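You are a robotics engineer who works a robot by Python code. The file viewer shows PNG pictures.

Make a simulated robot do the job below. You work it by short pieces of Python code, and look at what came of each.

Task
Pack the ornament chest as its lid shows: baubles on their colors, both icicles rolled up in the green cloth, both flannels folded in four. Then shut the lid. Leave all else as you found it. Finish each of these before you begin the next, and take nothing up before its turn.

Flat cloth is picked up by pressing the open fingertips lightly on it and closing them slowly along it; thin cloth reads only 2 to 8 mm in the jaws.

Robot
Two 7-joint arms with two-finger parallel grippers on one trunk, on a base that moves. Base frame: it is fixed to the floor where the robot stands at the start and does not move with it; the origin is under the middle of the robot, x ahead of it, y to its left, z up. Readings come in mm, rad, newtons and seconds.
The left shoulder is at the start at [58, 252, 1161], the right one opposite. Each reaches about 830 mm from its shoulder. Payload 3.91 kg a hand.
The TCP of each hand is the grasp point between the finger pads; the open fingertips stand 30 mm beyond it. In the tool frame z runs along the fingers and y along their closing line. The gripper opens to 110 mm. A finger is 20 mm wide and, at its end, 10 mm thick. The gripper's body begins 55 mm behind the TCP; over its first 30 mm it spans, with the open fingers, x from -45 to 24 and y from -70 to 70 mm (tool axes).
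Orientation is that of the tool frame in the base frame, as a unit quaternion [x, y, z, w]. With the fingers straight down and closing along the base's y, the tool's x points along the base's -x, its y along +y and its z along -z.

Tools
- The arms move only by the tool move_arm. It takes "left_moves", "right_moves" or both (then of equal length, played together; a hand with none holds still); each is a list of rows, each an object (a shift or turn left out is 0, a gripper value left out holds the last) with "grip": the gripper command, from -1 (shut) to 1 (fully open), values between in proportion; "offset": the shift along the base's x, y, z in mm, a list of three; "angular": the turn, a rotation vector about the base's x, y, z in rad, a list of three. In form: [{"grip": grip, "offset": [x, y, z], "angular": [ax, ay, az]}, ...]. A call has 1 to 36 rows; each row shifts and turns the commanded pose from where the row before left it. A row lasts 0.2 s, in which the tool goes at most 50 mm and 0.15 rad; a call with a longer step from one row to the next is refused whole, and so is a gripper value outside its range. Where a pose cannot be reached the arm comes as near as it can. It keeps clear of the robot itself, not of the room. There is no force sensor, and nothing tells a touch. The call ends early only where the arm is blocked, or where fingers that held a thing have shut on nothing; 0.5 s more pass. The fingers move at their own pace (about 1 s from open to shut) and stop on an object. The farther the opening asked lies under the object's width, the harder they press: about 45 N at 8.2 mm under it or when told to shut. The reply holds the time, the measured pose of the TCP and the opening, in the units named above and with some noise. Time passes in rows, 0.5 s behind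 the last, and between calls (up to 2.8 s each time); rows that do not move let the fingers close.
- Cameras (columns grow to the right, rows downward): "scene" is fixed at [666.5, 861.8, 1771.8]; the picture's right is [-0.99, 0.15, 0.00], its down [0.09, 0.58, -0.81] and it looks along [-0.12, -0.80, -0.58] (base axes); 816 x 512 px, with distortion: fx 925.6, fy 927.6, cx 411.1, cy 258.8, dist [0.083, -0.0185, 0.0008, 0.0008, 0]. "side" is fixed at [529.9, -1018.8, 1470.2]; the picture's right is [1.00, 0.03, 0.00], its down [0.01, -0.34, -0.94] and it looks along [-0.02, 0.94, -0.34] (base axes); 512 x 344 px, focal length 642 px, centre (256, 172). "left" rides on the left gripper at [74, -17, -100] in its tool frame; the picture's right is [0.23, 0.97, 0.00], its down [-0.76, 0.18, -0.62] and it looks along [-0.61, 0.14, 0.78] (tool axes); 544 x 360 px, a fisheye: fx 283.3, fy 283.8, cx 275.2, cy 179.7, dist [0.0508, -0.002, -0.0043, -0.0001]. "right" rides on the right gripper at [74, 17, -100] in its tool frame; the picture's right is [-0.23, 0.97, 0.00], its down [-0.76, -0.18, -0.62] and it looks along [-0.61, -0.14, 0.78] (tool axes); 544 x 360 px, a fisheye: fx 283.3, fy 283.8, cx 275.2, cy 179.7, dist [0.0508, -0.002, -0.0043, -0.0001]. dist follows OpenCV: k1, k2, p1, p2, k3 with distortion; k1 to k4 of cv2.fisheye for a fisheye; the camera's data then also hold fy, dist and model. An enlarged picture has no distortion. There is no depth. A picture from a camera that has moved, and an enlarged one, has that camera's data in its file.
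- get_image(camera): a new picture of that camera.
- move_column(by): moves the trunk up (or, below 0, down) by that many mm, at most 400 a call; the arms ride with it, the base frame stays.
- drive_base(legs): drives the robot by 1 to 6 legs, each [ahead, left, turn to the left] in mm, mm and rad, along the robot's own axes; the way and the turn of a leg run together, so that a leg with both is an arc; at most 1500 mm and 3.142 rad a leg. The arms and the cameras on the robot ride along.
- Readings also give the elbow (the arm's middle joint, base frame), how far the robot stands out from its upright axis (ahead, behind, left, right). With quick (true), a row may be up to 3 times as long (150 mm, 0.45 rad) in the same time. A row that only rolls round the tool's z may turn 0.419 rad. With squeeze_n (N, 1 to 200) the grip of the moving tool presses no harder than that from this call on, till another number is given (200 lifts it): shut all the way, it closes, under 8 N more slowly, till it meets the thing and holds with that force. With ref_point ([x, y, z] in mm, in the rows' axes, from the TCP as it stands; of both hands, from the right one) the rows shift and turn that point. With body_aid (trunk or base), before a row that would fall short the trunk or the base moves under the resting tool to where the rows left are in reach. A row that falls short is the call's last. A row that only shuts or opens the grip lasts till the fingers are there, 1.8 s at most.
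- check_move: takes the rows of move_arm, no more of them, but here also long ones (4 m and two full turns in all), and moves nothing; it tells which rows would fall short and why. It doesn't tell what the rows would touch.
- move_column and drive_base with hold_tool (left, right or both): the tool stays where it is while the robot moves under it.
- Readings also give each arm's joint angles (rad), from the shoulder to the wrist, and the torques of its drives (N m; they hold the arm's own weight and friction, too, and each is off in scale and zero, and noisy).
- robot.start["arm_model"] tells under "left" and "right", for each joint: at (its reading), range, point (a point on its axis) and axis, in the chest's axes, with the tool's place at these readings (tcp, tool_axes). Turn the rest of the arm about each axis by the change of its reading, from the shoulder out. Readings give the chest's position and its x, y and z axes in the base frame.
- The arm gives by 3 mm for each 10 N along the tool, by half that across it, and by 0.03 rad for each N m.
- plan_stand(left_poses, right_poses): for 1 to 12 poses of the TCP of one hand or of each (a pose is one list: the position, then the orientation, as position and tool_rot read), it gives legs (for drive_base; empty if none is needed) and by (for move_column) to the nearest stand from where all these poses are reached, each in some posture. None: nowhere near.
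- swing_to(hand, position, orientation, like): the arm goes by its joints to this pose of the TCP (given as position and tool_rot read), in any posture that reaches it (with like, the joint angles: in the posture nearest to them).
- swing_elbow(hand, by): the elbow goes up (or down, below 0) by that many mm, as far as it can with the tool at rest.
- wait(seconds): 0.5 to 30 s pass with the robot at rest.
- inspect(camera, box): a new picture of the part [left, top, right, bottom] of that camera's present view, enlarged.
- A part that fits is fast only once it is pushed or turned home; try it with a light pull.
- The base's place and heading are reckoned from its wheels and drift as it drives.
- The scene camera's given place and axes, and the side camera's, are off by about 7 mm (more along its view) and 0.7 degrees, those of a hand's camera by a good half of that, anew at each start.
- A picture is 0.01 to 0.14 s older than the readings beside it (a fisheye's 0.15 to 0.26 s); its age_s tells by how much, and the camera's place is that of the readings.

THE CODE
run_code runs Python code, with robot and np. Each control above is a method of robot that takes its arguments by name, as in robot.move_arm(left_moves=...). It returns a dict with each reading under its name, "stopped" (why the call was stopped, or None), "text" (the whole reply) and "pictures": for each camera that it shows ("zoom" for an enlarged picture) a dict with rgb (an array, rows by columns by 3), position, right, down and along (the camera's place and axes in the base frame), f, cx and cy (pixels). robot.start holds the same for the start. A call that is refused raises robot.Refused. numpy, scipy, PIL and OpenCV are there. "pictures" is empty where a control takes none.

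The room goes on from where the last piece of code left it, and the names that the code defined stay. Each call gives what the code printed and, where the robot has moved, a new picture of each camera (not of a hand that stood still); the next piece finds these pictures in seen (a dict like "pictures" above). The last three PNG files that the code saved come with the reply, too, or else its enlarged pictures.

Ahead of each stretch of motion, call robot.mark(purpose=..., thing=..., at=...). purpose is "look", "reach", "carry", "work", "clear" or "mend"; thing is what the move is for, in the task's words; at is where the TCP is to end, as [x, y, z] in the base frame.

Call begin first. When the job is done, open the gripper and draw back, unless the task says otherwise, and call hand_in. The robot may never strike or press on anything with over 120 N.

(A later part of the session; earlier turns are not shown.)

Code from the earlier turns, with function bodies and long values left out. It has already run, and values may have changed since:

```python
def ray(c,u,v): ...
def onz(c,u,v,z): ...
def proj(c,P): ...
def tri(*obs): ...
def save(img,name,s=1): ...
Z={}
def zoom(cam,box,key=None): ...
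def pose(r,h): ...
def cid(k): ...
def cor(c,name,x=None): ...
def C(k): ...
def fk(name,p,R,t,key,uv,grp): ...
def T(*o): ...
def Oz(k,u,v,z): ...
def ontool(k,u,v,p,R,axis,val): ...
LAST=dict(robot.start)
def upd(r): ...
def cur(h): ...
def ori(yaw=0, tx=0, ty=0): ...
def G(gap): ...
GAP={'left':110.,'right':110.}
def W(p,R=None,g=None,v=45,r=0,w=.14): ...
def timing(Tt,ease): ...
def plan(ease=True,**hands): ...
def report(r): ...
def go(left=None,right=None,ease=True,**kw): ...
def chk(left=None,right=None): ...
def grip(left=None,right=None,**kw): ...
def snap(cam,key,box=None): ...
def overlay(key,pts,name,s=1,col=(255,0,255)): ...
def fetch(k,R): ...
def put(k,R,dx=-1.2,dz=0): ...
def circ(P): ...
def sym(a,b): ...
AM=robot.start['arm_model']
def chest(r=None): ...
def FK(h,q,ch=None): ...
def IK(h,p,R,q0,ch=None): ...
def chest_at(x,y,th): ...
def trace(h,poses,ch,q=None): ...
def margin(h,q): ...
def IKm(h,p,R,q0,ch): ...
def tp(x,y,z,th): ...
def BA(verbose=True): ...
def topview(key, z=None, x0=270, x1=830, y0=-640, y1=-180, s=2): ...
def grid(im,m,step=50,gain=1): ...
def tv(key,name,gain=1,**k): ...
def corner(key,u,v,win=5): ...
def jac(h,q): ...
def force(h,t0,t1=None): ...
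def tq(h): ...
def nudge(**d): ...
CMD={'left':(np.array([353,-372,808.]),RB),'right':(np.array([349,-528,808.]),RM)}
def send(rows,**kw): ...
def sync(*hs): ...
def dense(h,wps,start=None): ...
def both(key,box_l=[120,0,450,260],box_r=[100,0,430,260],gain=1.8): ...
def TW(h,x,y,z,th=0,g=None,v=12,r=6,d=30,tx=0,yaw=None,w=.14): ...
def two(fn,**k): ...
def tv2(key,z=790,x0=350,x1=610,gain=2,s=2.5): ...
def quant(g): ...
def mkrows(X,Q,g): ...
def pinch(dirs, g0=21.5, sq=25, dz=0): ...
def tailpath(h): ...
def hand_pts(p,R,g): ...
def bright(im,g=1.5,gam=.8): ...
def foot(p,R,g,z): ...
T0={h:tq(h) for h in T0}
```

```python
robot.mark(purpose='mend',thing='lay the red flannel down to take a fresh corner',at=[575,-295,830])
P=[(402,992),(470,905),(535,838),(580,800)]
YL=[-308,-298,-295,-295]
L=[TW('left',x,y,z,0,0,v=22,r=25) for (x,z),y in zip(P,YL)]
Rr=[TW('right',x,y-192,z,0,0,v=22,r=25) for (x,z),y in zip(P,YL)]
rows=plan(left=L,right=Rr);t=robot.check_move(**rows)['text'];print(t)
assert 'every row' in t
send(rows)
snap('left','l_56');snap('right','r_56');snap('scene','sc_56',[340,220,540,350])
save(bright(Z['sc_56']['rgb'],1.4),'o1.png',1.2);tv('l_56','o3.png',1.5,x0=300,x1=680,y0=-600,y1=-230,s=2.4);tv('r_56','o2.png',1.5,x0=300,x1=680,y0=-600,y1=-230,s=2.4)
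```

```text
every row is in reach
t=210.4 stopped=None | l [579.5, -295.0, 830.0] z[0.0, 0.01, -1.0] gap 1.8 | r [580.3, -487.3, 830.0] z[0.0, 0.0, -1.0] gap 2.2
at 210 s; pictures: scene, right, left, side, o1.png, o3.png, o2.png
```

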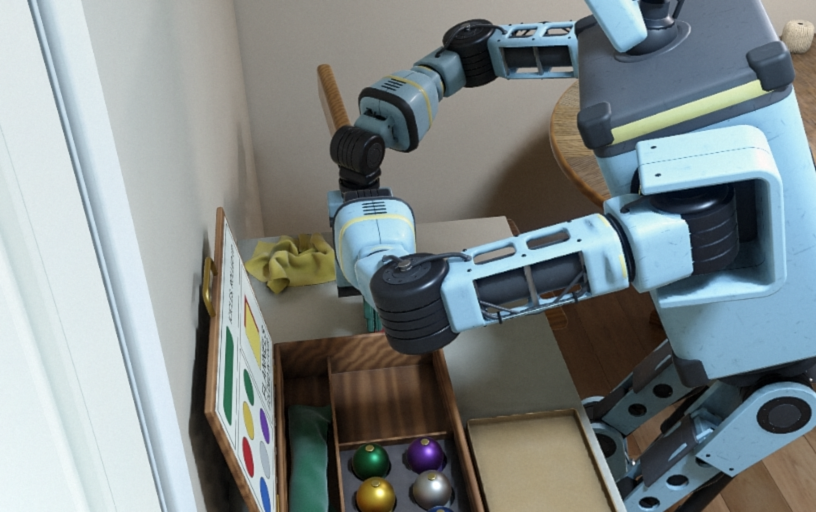

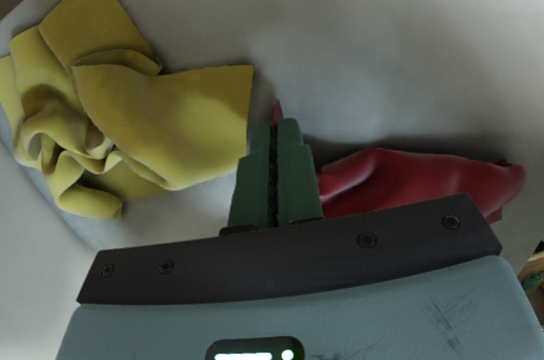

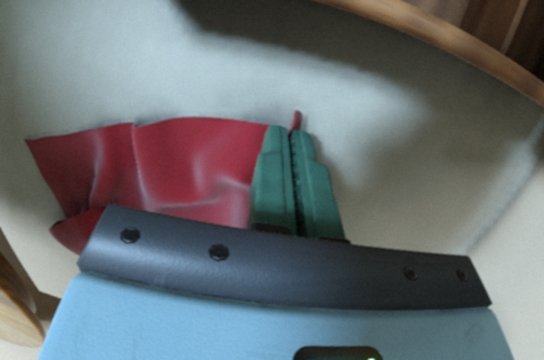

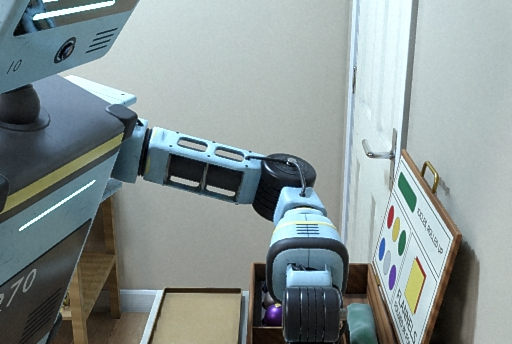

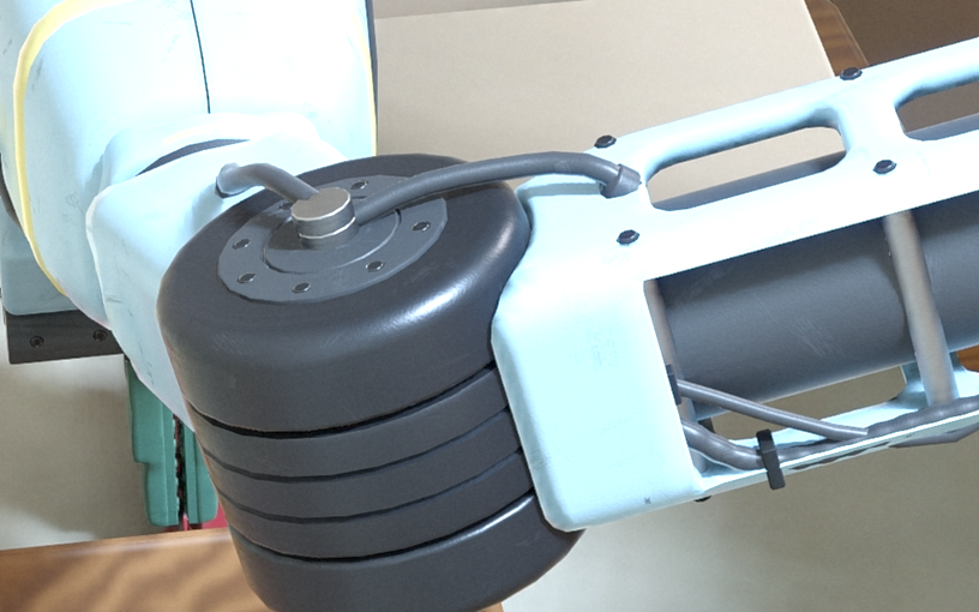

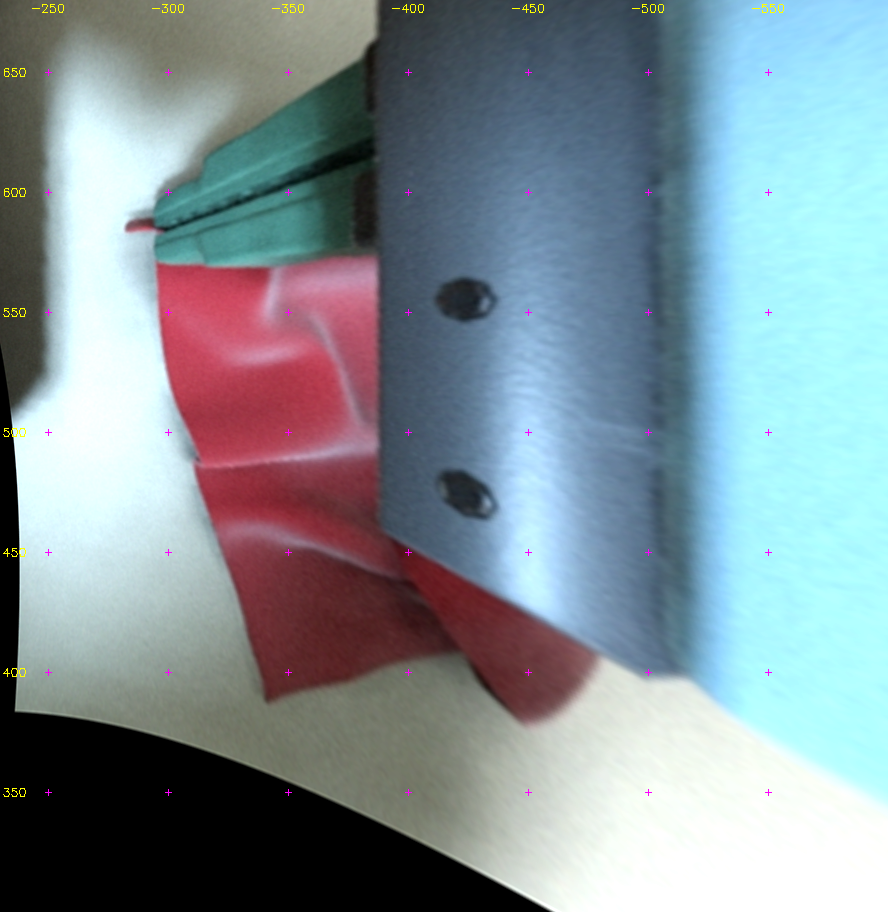

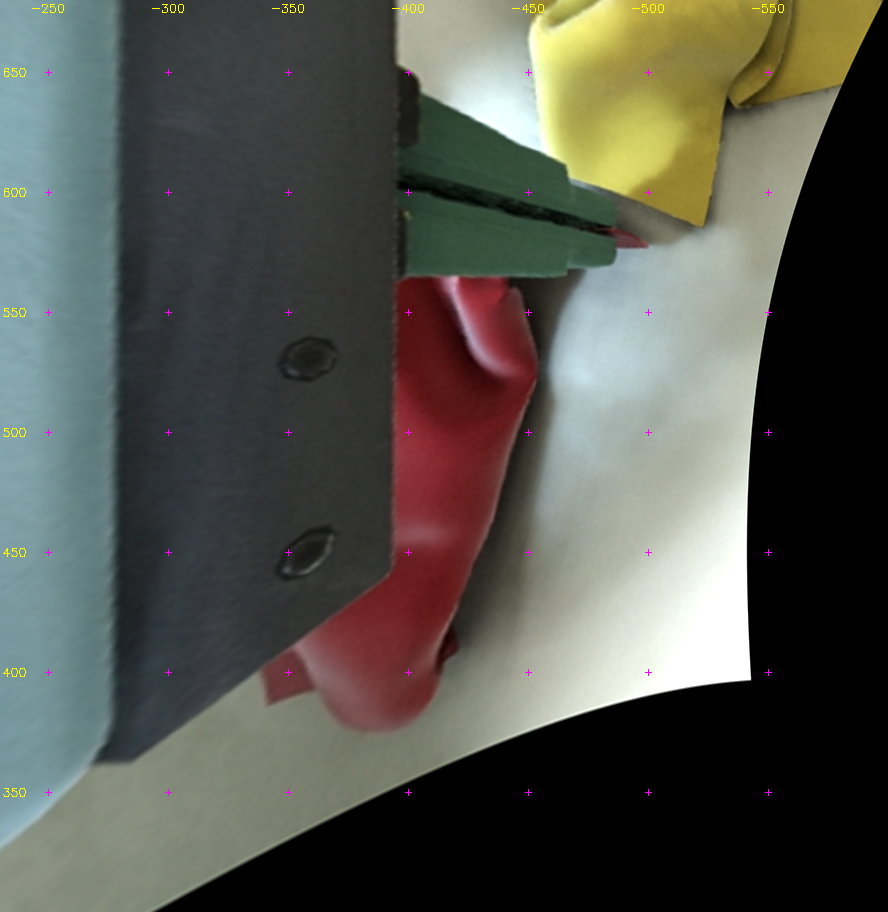

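```python
import inspect as _i
print(cur('left'),cur('right'))
print(CMD,GAP)
snap('left','l_n0');snap('right','r_n0');snap('scene','s_n0');snap('side','d_n0')
save(bright(Z['l_n0']['rgb'],1.3),'a.png',2)
save(bright(Z['r_n0']['rgb'],1.3),'b.png',2)
save(Z['d_n0']['rgb'],'c.png',2)
```

```text
(array([ 579.5, -295. ,  830. ]), Rotation.from_matrix(array([[-0.00283381,  0.999995  ,  0.0014044 ],
                            [ 0.99997099,  0.00282381,  0.00707403],
                            [ 0.00707003,  0.00142441, -0.99997399]]))) (array([ 580.3, -487.3,  830. ]), Rotation.from_matrix(array([[ 0.00283184, -0.999995  ,  0.00140842],
                            [-0.999987  , -0.00282583,  0.00424525],
                            [-0.00424125, -0.00142042, -0.99999   ]])))
{'left': (array([ 579.99  , -295.0125,  830.    ]), Rotation.from_matrix(array([[-6.33106224e-06,  1.00000000e+00,  3.23111720e-06],
                            [ 1.00000000e+00,  6.33105582e-06,  1.98681227e-06],
                            [ 1.98679182e-06,  3.23112977e-06, -1.00000000e+00]]))), 'right': (array([ 579.99 , -487.005,  829.99 ]), Rotation.from_matrix(array([[-9.01968132e-06, -1.00000000e+00, -1.44360697e-06],
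                            [-1.00000000e+00,  9.01968903e-06, -5.33678167e-06],
                            [ 5.33679469e-06,  1.44355883e-06, -1.00000000e+00]])))} {'left': 0.0, 'right': 0.0}
at 210 s; pictures: a.png, b.png, c.png
```

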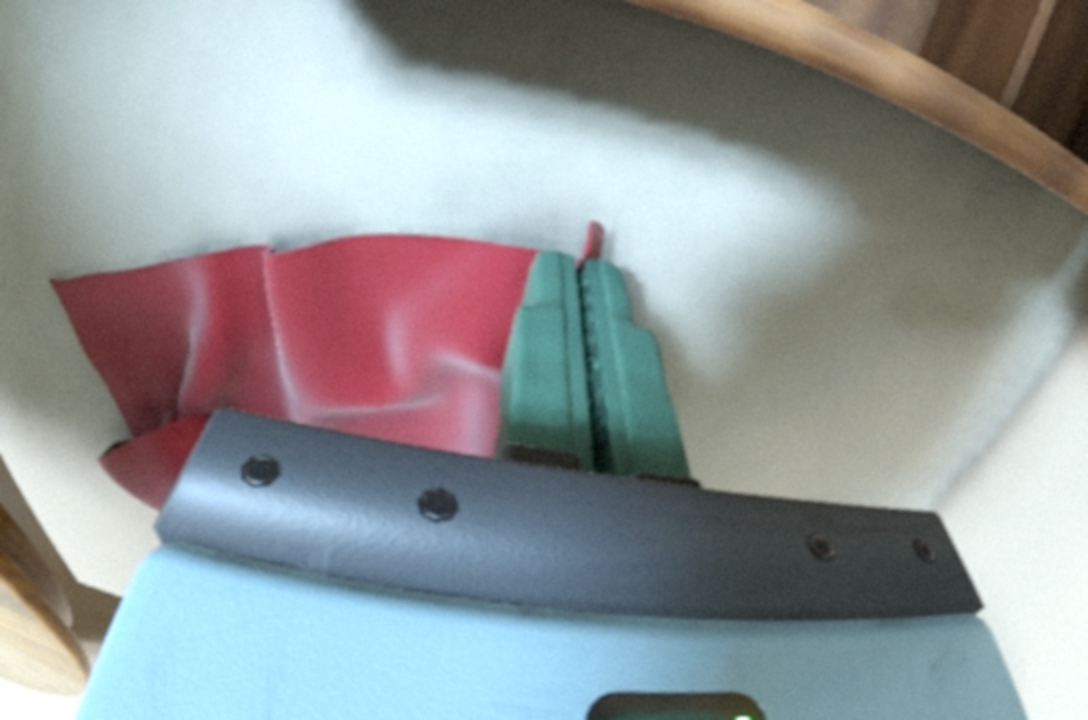

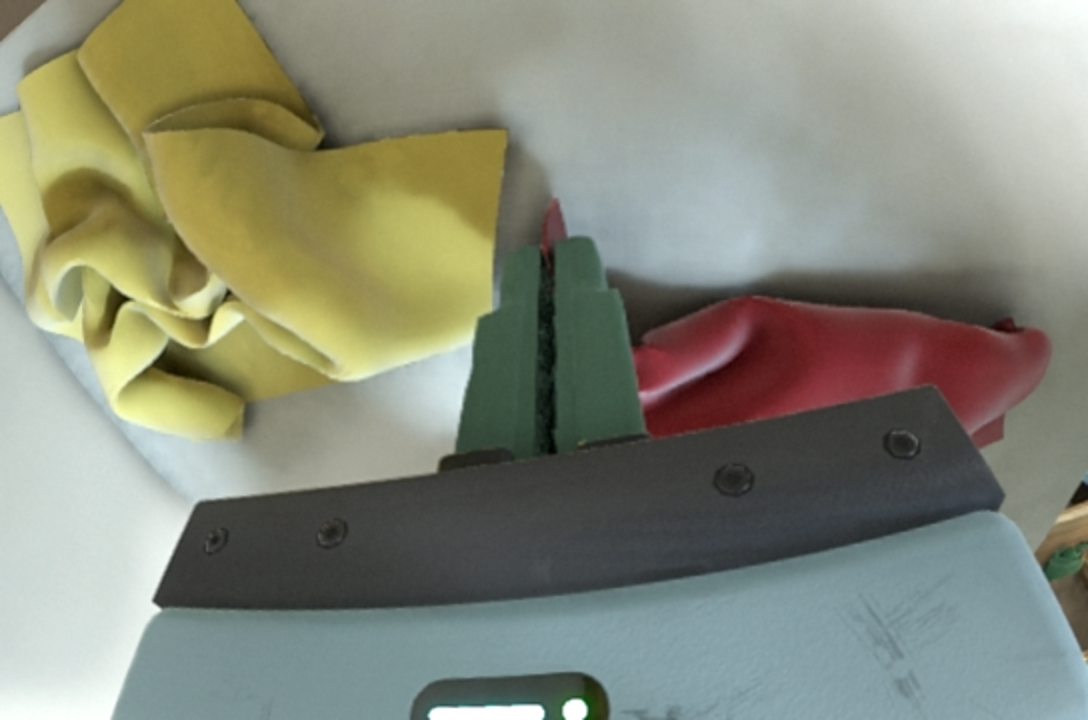

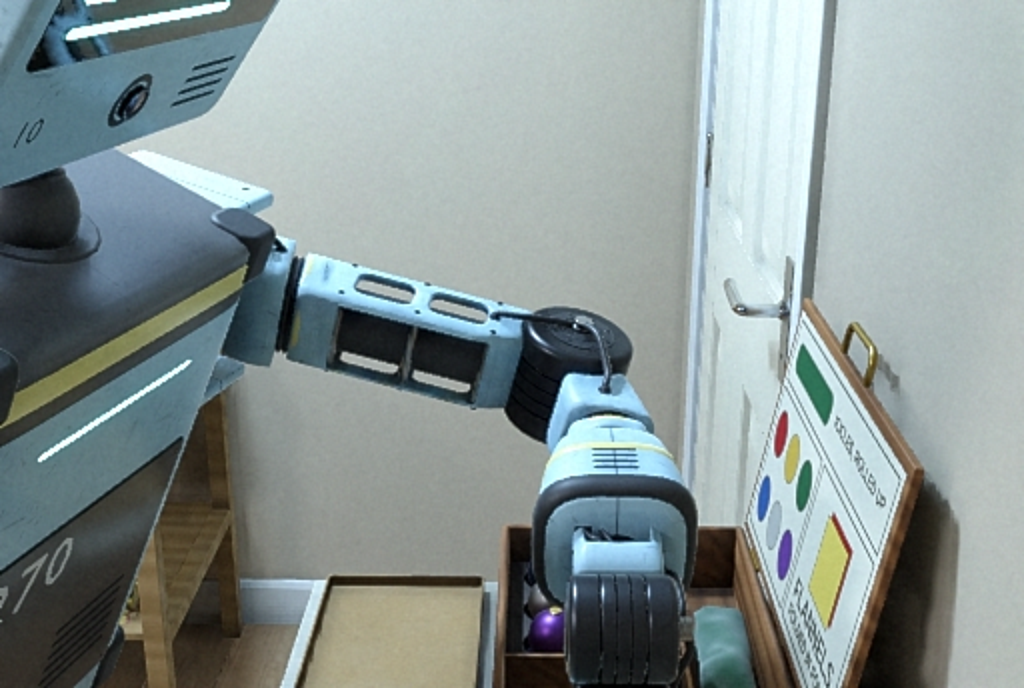

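```python
tv('l_n0','o2.png',gain=1.3,z=781,x0=340,x1=660,y0=-480,y1=-240,s=3)
print(np.round(LAST['left_joint angles'],2),np.round(LAST['right_joint angles'],2))
for h in ['left','right']:
    print(h,[j['range'] for j in robot.start['arm_model'][h]['joints']] if 'joints' in robot.start['arm_model'][h] else robot.start['arm_model'][h].keys())
```

```text
[ 1.75  0.34 -1.67  1.61  1.33 -1.41 -0.  ] [ 1.78  0.49 -1.68  1.52  1.39 -1.35 -0.77]
left dict_keys(['at', 'range', 'point', 'axis', 'slides', 'tcp', 'tool_axes'])
right dict_keys(['at', 'range', 'point', 'axis', 'slides', 'tcp', 'tool_axes'])
at 210 s; pictures: o2.png
```

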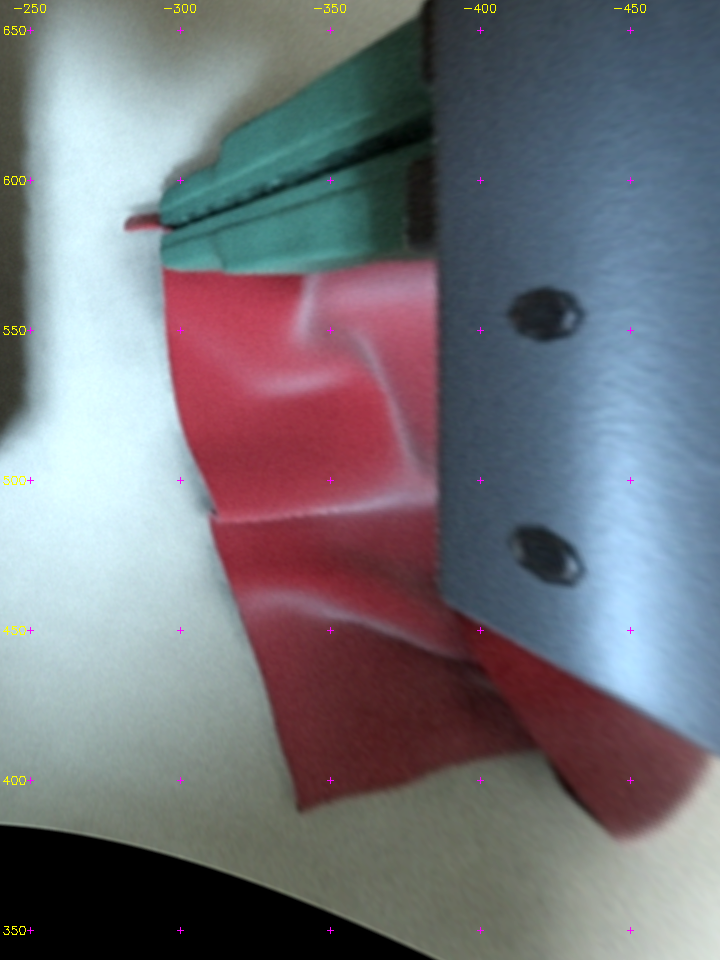

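```python
print(AM['left']['range']);print(AM['right']['range'])
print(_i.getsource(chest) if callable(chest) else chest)
def simseq(h,wps,q0=None):
    q=np.array(LAST[h+'_joint angles']) if q0 is None else q0
    ch=chest() if callable(chest) else chest
    for w in wps:
        q,e=IKm(h,w['p'],w['R'],q,ch);print(h,w['p'].round(0),q.round(2),'err',round(e,1),'margin',np.round(margin(h,q),2))
    return q
simseq('left',[TW('left',590,-300,850,yaw=-130),TW('left',590,-315,850,yaw=-170),TW('left',590,-315,778,yaw=-170),TW('left',560,-300,900,yaw=-150),TW('left',520,-290,1015,yaw=-110),TW('left',480,-290,1015,yaw=-90),TW('left',380,-290,1015,yaw=-90),TW('left',350,-290,800,yaw=-90)])
simseq('right',[TW('right',520,-440,860,yaw=60),TW('right',410,-355,850,yaw=14),TW('right',410,-355,778,yaw=14),TW('right',410,-400,900,yaw=35),TW('right',450,-470,1015,yaw=70),TW('right',480,-490,1015,yaw=90),TW('right',380,-490,1015,yaw=90),TW('right',350,-490,800,yaw=90)])
```

```text
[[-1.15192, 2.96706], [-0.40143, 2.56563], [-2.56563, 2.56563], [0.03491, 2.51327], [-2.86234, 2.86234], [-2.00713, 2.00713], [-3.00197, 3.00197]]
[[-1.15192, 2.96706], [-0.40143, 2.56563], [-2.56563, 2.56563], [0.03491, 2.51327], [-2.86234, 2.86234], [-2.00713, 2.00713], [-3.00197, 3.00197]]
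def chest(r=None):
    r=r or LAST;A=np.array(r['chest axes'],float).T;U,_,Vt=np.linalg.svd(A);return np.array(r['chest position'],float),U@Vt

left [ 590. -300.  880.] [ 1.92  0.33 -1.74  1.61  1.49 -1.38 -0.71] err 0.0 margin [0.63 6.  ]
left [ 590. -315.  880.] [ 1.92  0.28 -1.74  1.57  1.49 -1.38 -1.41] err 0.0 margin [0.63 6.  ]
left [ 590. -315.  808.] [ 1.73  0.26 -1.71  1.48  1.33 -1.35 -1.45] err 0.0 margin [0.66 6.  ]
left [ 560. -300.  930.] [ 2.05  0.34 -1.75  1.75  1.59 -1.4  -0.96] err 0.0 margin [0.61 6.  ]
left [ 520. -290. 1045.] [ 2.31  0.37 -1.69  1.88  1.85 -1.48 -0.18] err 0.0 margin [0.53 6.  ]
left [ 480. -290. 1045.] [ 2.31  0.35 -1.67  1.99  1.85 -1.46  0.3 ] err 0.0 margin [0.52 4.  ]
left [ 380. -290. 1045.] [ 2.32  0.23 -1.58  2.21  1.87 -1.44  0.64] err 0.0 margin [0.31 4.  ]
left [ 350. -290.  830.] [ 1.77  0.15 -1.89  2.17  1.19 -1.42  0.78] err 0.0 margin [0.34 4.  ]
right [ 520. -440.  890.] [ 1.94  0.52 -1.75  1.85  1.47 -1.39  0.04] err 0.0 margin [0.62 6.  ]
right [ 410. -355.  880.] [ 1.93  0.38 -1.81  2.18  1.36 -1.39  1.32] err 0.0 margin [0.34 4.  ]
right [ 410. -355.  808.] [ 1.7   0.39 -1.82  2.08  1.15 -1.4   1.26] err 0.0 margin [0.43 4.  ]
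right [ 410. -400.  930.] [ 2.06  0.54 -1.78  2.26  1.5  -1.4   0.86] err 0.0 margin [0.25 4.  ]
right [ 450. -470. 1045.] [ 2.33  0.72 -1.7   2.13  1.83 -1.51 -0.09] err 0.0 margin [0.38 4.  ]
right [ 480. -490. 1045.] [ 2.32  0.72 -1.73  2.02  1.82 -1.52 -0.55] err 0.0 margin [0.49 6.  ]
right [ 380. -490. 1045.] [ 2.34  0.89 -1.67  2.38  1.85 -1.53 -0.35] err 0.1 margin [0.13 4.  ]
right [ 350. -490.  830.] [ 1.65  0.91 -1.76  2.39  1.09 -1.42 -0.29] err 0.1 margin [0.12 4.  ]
at 210 s; pictures: none, as the robot has not moved
```

```python
robot.mark(purpose='mend',thing='red flannel',at=[410,-358,875])
grip(left=30,right=30)
go(left=[TW('left',580,-295,835,g=30,v=20,r=10),TW('left',588,-308,850,yaw=-125,g=30,v=30,r=10),TW('left',592,-315,845,yaw=-168,g=30,v=30)],
   right=[TW('right',580,-487,850,g=30,v=20,r=10),TW('right',490,-425,870,yaw=52,g=30,v=30,r=15),TW('right',412,-357,845,yaw=14,g=30,v=30)])
robot.wait(seconds=.5)
snap('left','l_n1');snap('right','r_n1')
a,m=topview('l_n1',z=781,x0=340,x1=680,y0=-520,y1=-240,s=2.3);b,m2=topview('r_n1',z=781,x0=340,x1=680,y0=-520,y1=-240,s=2.3)
save(np.hstack([grid(a,m,25,1.3),grid(b,m2,25,1.3)]),'o2.png')
```

```text
t=211.2 stopped=None | l [579.9, -294.9, 829.5] z[0.0, 0.01, -1.0] gap 29.9 | r [580.3, -487.5, 830.0] z[0.0, 0.0, -1.0] gap 30.2
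t=214.4 stopped=None | l [591.6, -315.2, 875.3] z[0.01, 0.0, -1.0] gap 29.9 | r [411.7, -357.4, 874.8] z[0.01, -0.0, -1.0] gap 30.2
at 215 s; pictures: scene, right, left, side, o2.png
```

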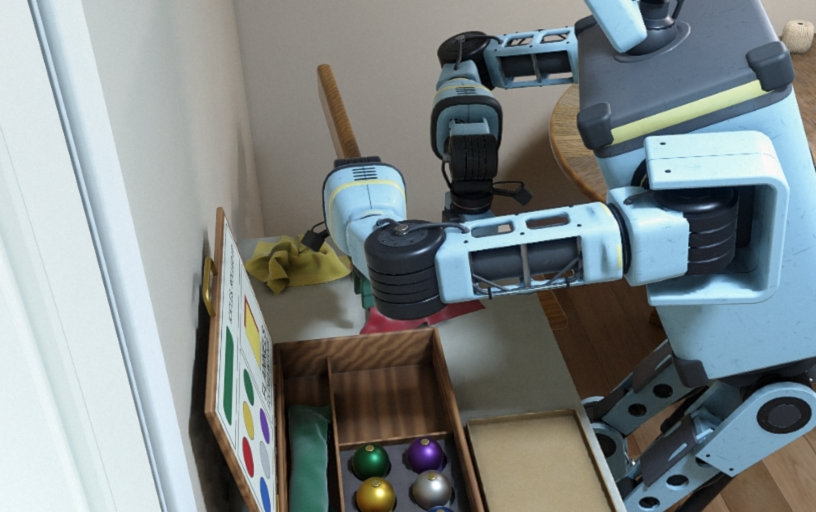

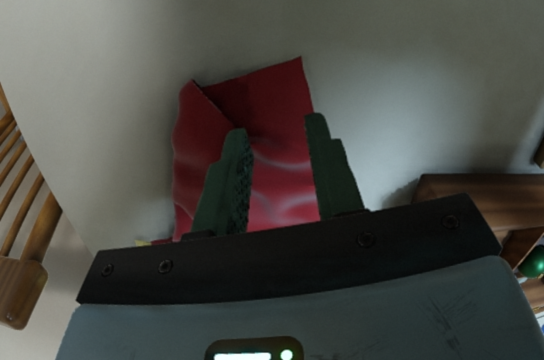

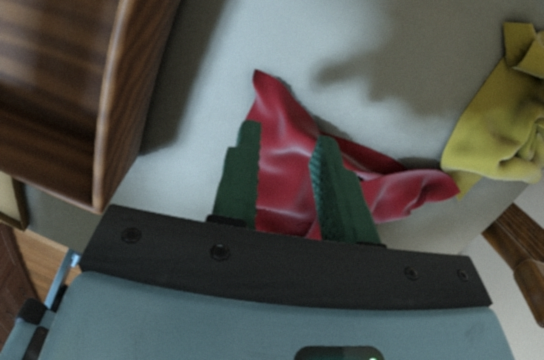

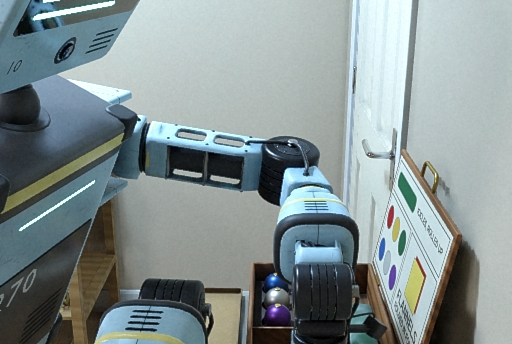

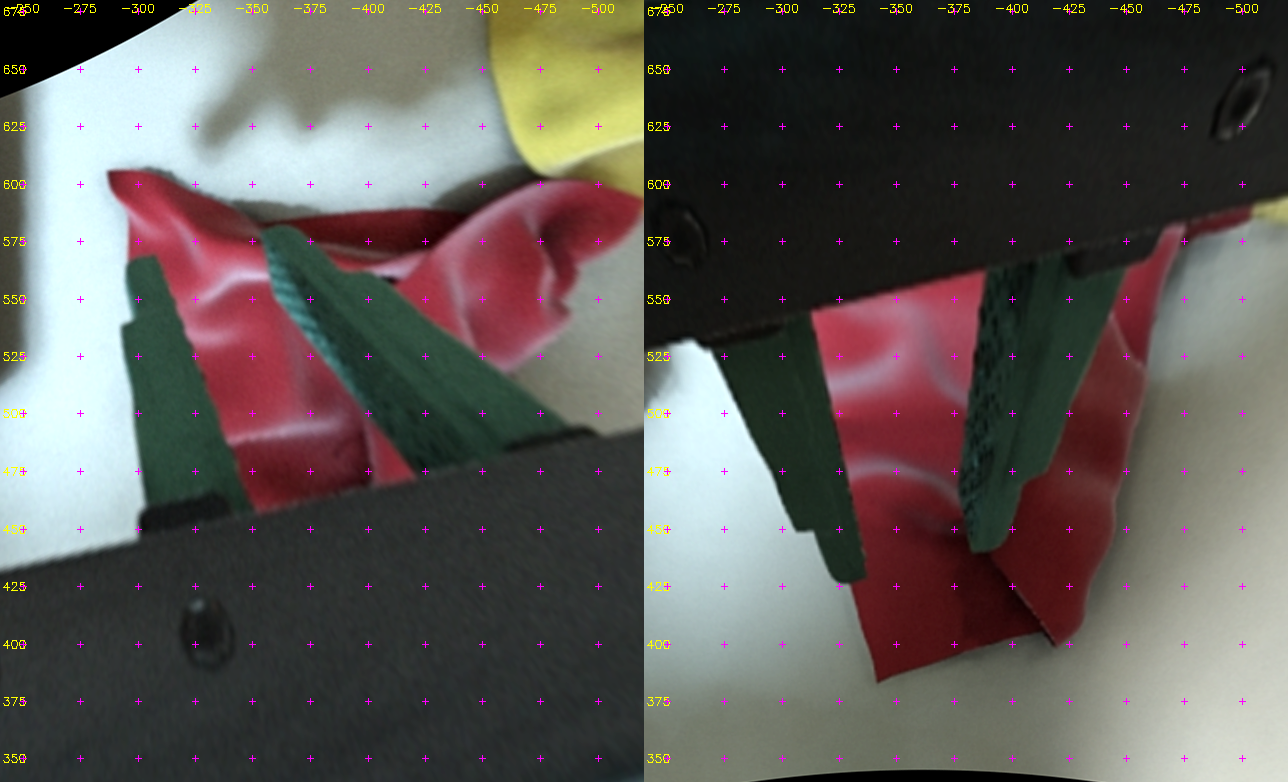

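```python
a=snap('left','l_n1z',[190,30,400,200])['rgb'];b=snap('right','r_n1z',[160,20,370,190])['rgb']
save(bright(a,1.6),'a.png');save(bright(b,2.0),'b.png')
c=snap('scene','s_n1z',[330,270,500,370])['rgb'];save(c,'c.png')
print(a.shape,b.shape,c.shape)
```

```text
(544, 544, 3) (544, 544, 3) (510, 816, 3)
at 215 s; pictures: a.png, b.png, c.png
```

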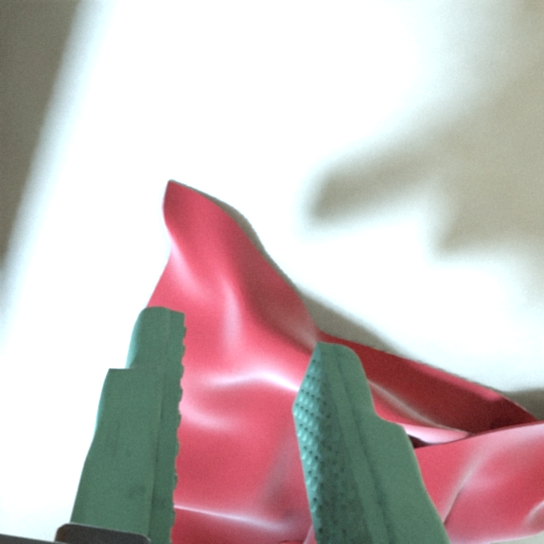

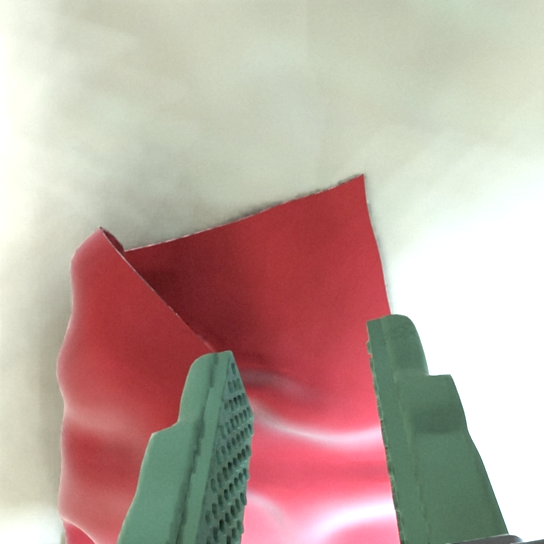

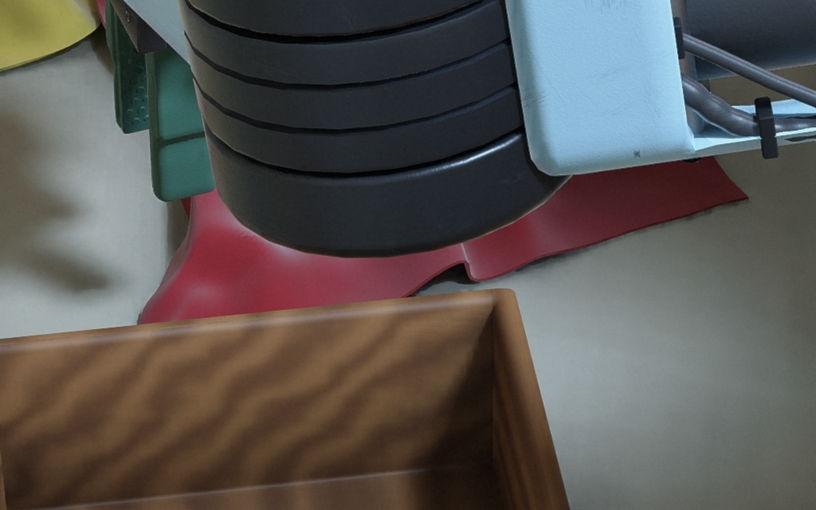

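```python
pB=[584,-311.5];pC=[406.5,-357]
fl=foot(np.array(pB+[811.]),ori(-174),30,781);fr=foot(np.array(pC+[811.]),ori(12),30,781)
overlay('l_n1z',fl,'a.png',1.6);overlay('r_n1z',fr,'b.png',1.6)
```

```text
at 215 s; pictures: a.png, b.png
```

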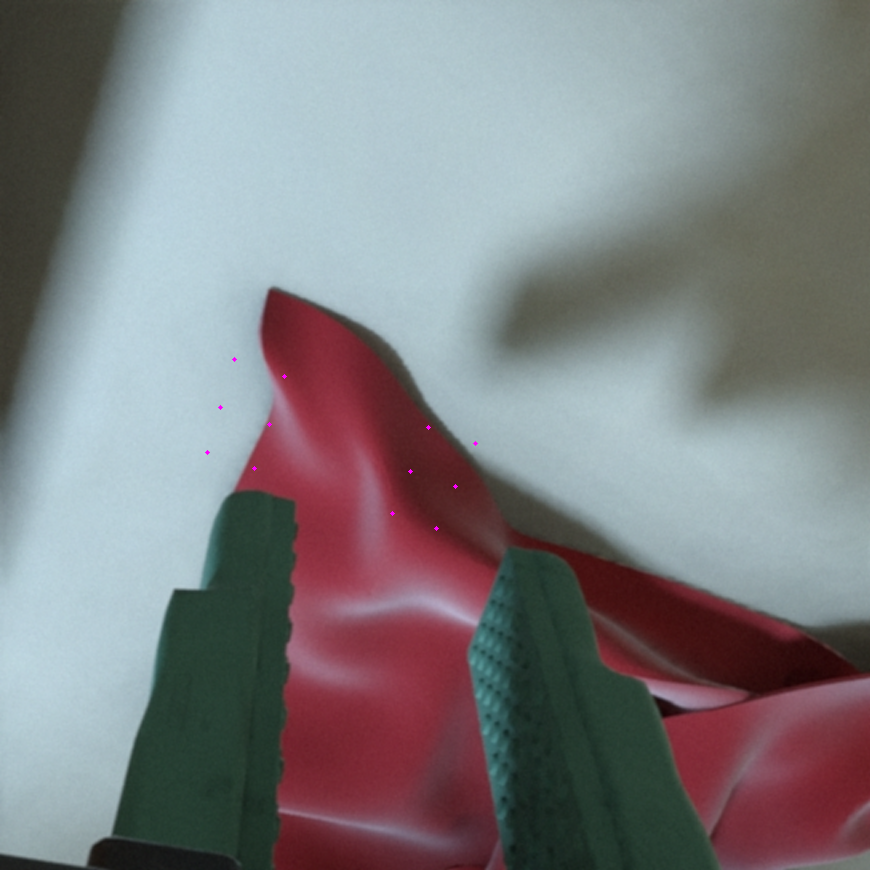

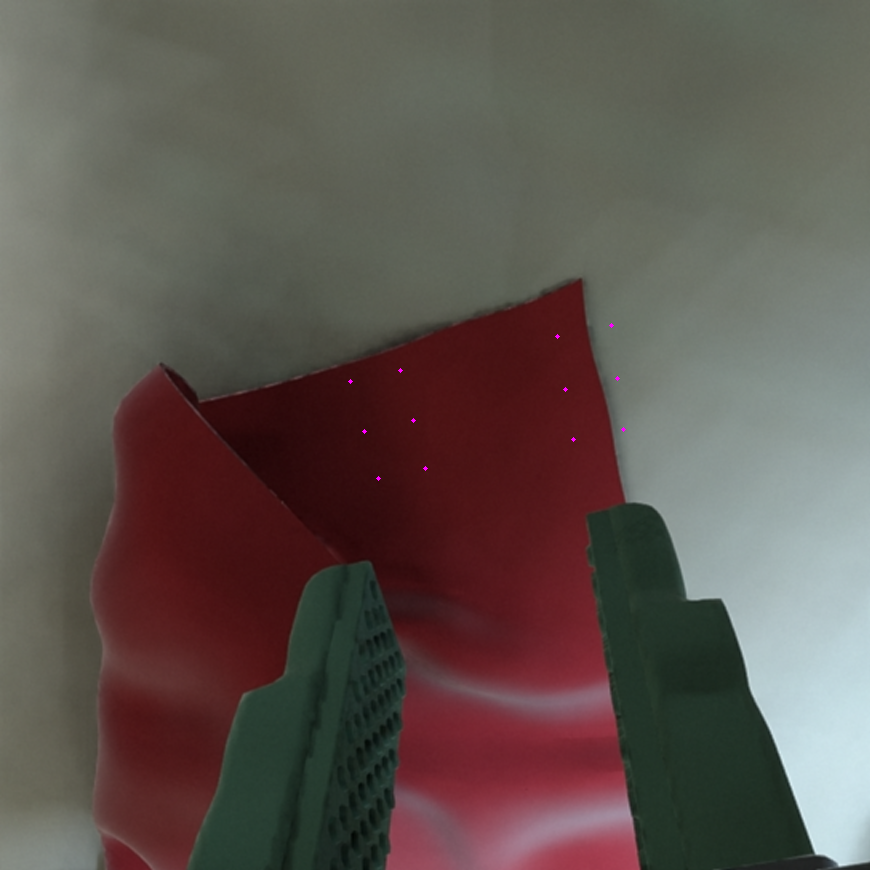

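```python
robot.mark(purpose='reach',thing='red flannel',at=[407,-357,807])
go(left=[TW('left',584,-312,810,yaw=-172,g=30,v=22,r=6),TW('left',584,-312,786,yaw=-172,g=30,v=12)],
   right=[TW('right',407,-356,810,yaw=12,g=30,v=22,r=6),TW('right',407,-356,786,yaw=12,g=30,v=12)])
for h in ['left','right']:T0[h]=tq(h)
go(left=[TW('left',584,-312,777,yaw=-172,g=30,v=5)],right=[TW('right',407,-356,776.5,yaw=12,g=30,v=5)])
for h in ['left','right']:print(h,force(h,T0[h]))
both('n2',[170,40,400,230],[150,40,380,230],gain=2)
```

```text
t=216.4 stopped=None | l [583.7, -311.9, 815.8] z[0.01, 0.0, -1.0] gap 29.9 | r [407.1, -355.9, 816.1] z[0.01, -0.0, -1.0] gap 30.2
t=217.2 stopped=None | l [584.0, -312.1, 810.6] z[0.01, 0.0, -1.0] gap 29.9 | r [406.9, -355.8, 810.4] z[0.01, -0.0, -1.0] gap 30.2
left [0.5 0.8 4.4]
right [-0.7 -2.1 12.1]
at 217 s; pictures: scene, right, left, side, o1.png
```

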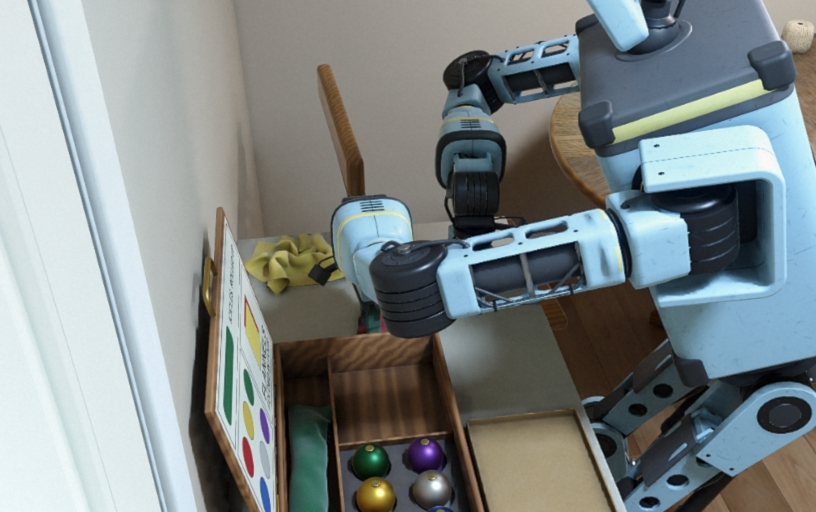

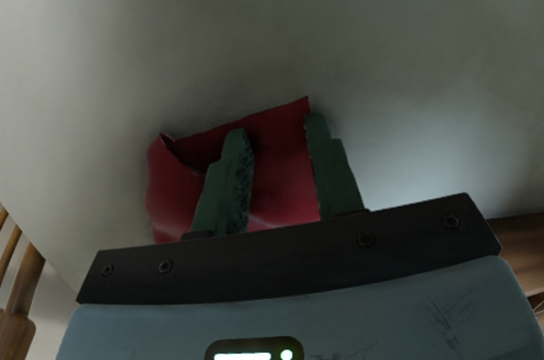

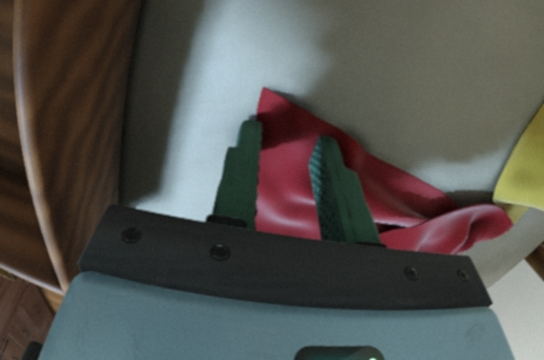

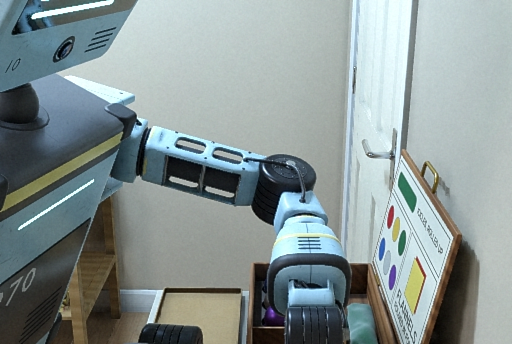

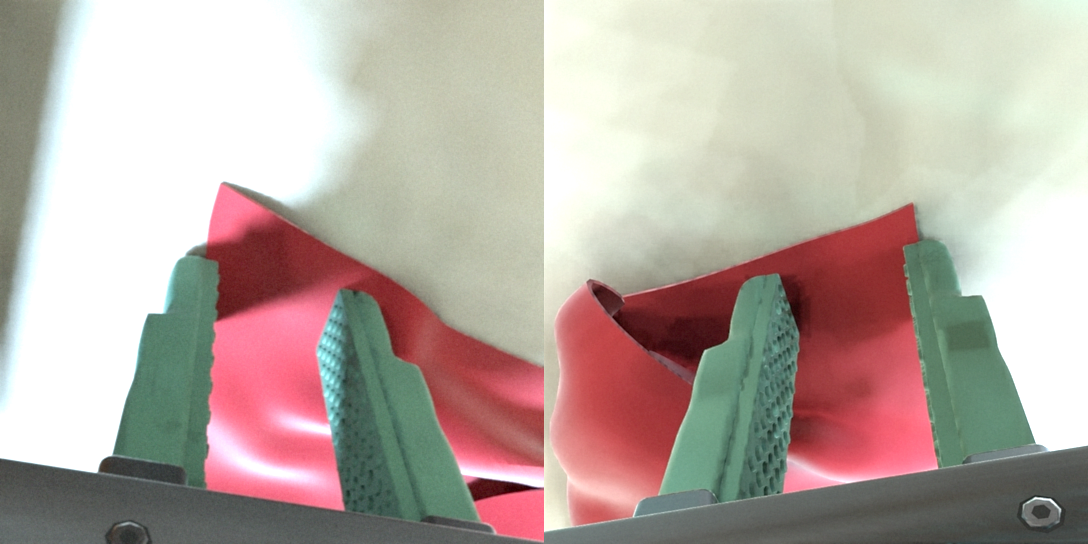

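```python
def pinch(dirs,g0=29.5,sq=30,dz=.5,pre={}):
    gs=list(np.arange(g0-4.5,11,-4.5))+[6,0,0,0];rows={}
    for h,d in dirs.items():
        prev=g0;L=[]
        for i,g in enumerate(gs):
            s=(prev-max(g,2))/2;prev=max(g,2);L.append(dict(offset=(np.array(d,float)*s+[0,0,dz/len(gs)+.01+(pre.get(h,0) if i==0 else 0)]).tolist(),grip=G(g)))
        rows[h+'_moves']=L
    return send(rows,squeeze_n=sq)
robot.mark(purpose='reach',thing='red flannel',at=[410,-370,807])
pinch({'left':[.139,-.99,0],'right':[.208,-.978,0]},pre={'left':-.8})
both('n3',[170,40,400,230],[150,40,380,230],gain=2)
print(CMD['left'][0],CMD['right'][0])
```

```text
t=219.1 stopped=None | l [585.2, -325.0, 810.6] z[0.01, -0.0, -1.0] gap 2.5 | r [409.4, -367.3, 810.9] z[0.0, 0.01, -1.0] gap 2.2
[ 585.91125 -325.615    806.78   ] [ 409.87   -369.4425  807.09  ]
at 219 s; pictures: scene, right, left, side, o1.png
```

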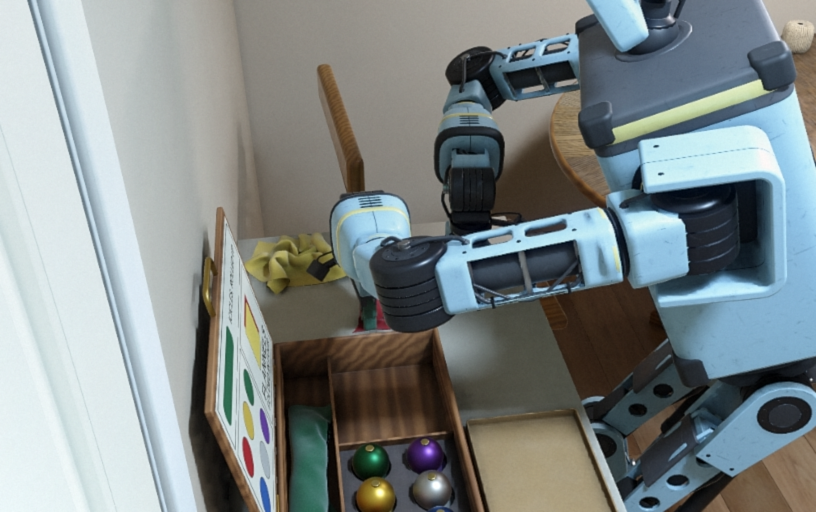

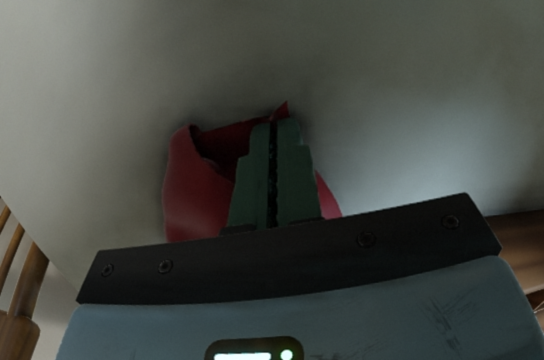

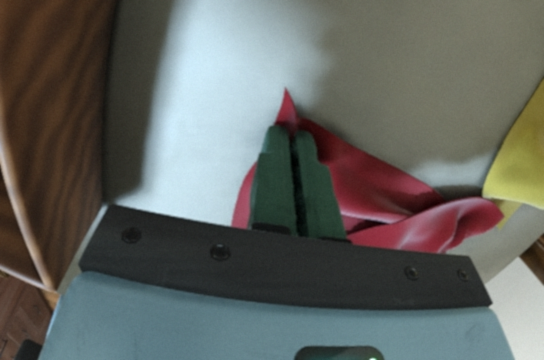

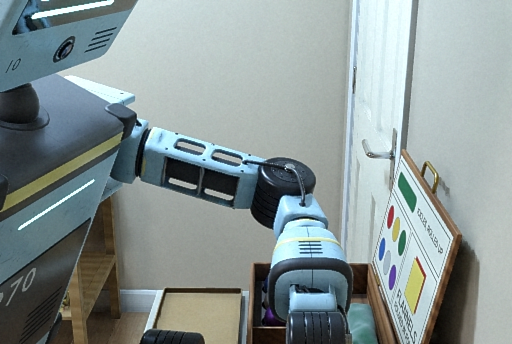

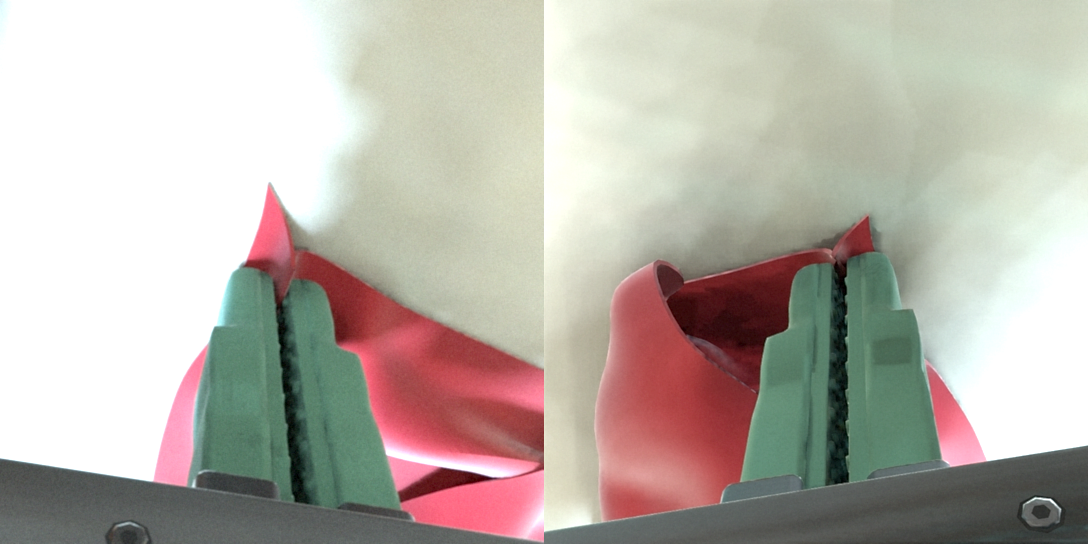

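```python
def pair(cx,cy,z,ang,sp,yl=None,yr=None,th=0,v=25,r=20,g=None):
    u=np.array([np.cos(np.radians(ang)),np.sin(np.radians(ang))]);c=np.array([cx,cy],float)
    a=c+u*sp/2;b=c-u*sp/2
    return (TW('left',a[0],a[1],z,th=th,yaw=ang-180 if yl is None else yl,v=v,r=r,g=g),TW('right',b[0],b[1],z-.5,th=th,yaw=ang if yr is None else yr,v=v,r=r,g=g))
def gop(P,**k): return go(left=[p[0] for p in P],right=[p[1] for p in P],**k)
P=[pair(498,-348,800,14,182,yl=-171,yr=12,v=12,r=8),pair(496,-356,880,22,186,yl=-160,yr=22,v=22),pair(488,-372,960,45,188,v=25),pair(478,-384,1005,70,189,v=25),pair(470,-388,1020,90,190,v=20)]
chk([p[0] for p in P],[p[1] for p in P])
robot.mark(purpose='work',thing='red flannel',at=[470,-483,1050])
gop(P)
robot.wait(seconds=.6)
snap('left','l_n4');snap('right','r_n4')
save(np.hstack([bright(Z['l_n4']['rgb'],1.5),bright(Z['r_n4']['rgb'],1.5)]),'o1.png',1.4)
```

```text
17 rows every row is in reach
t=223.0 stopped=None | l [469.2, -292.5, 1050.8] z[0.0, 0.0, -1.0] gap 2.5 | r [470.0, -483.5, 1050.1] z[0.0, 0.0, -1.0] gap 1.8
at 224 s; pictures: scene, right, left, side, o1.png
```

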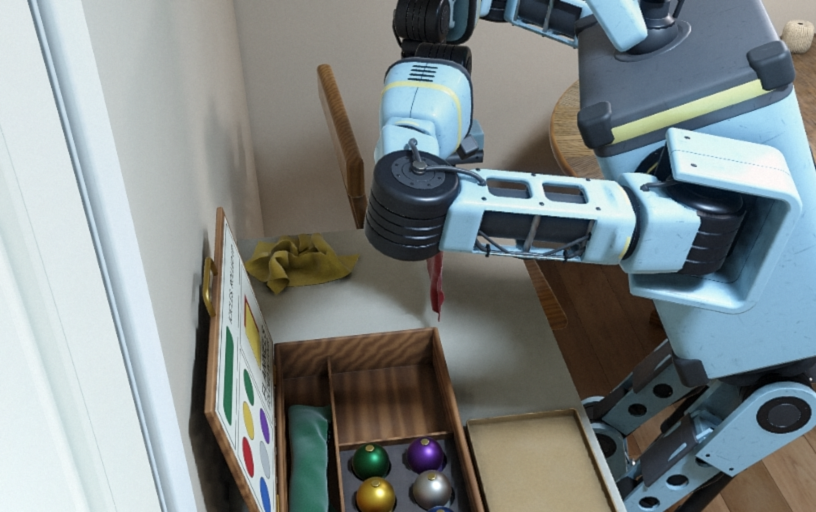

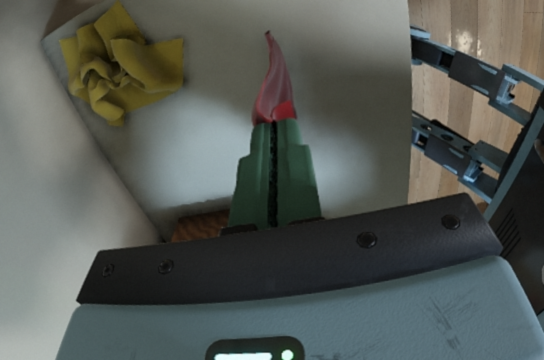

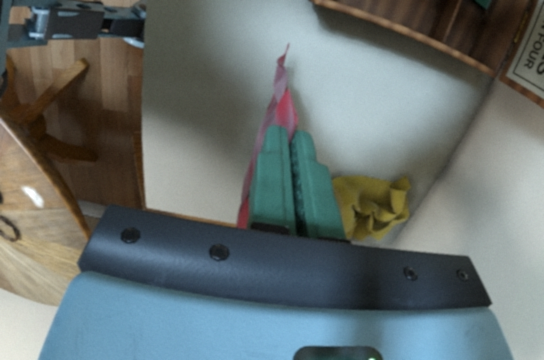

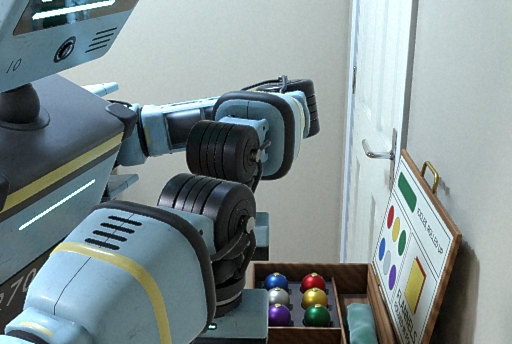

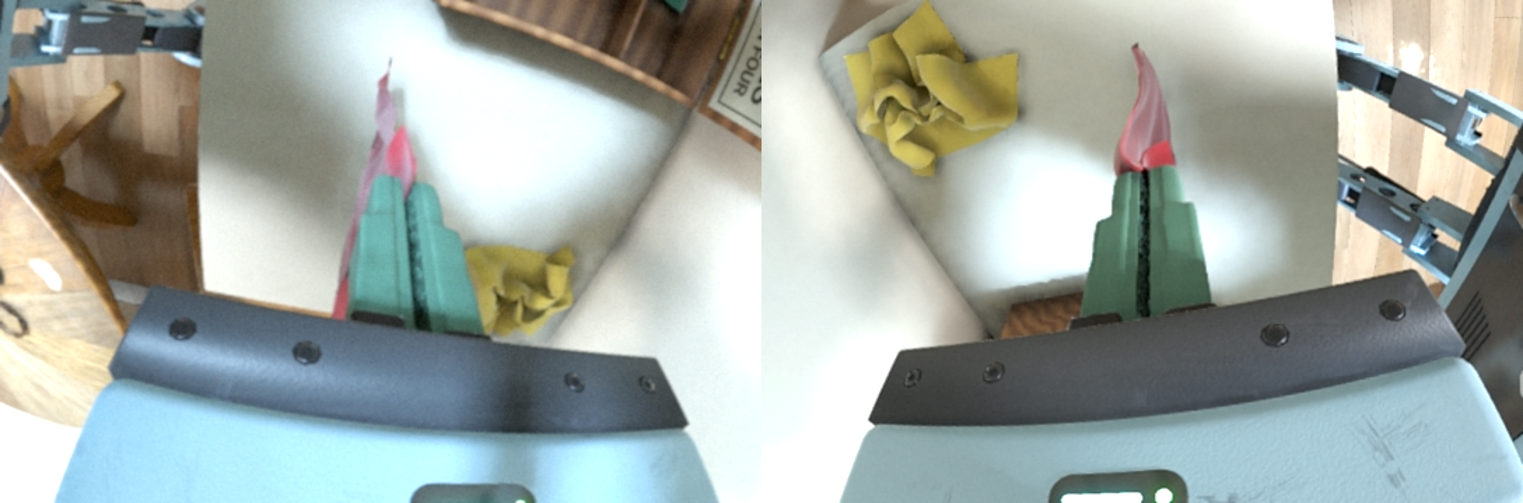

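```python
both('n5',[210,10,370,170],[190,0,350,160],gain=1.5)
c=snap('scene','s_n5',[390,240,490,340])['rgb'];save(c,'c.png');print(c.shape)
```

```text
(510, 816, 3)
at 225 s; pictures: o1.png, c.png
```

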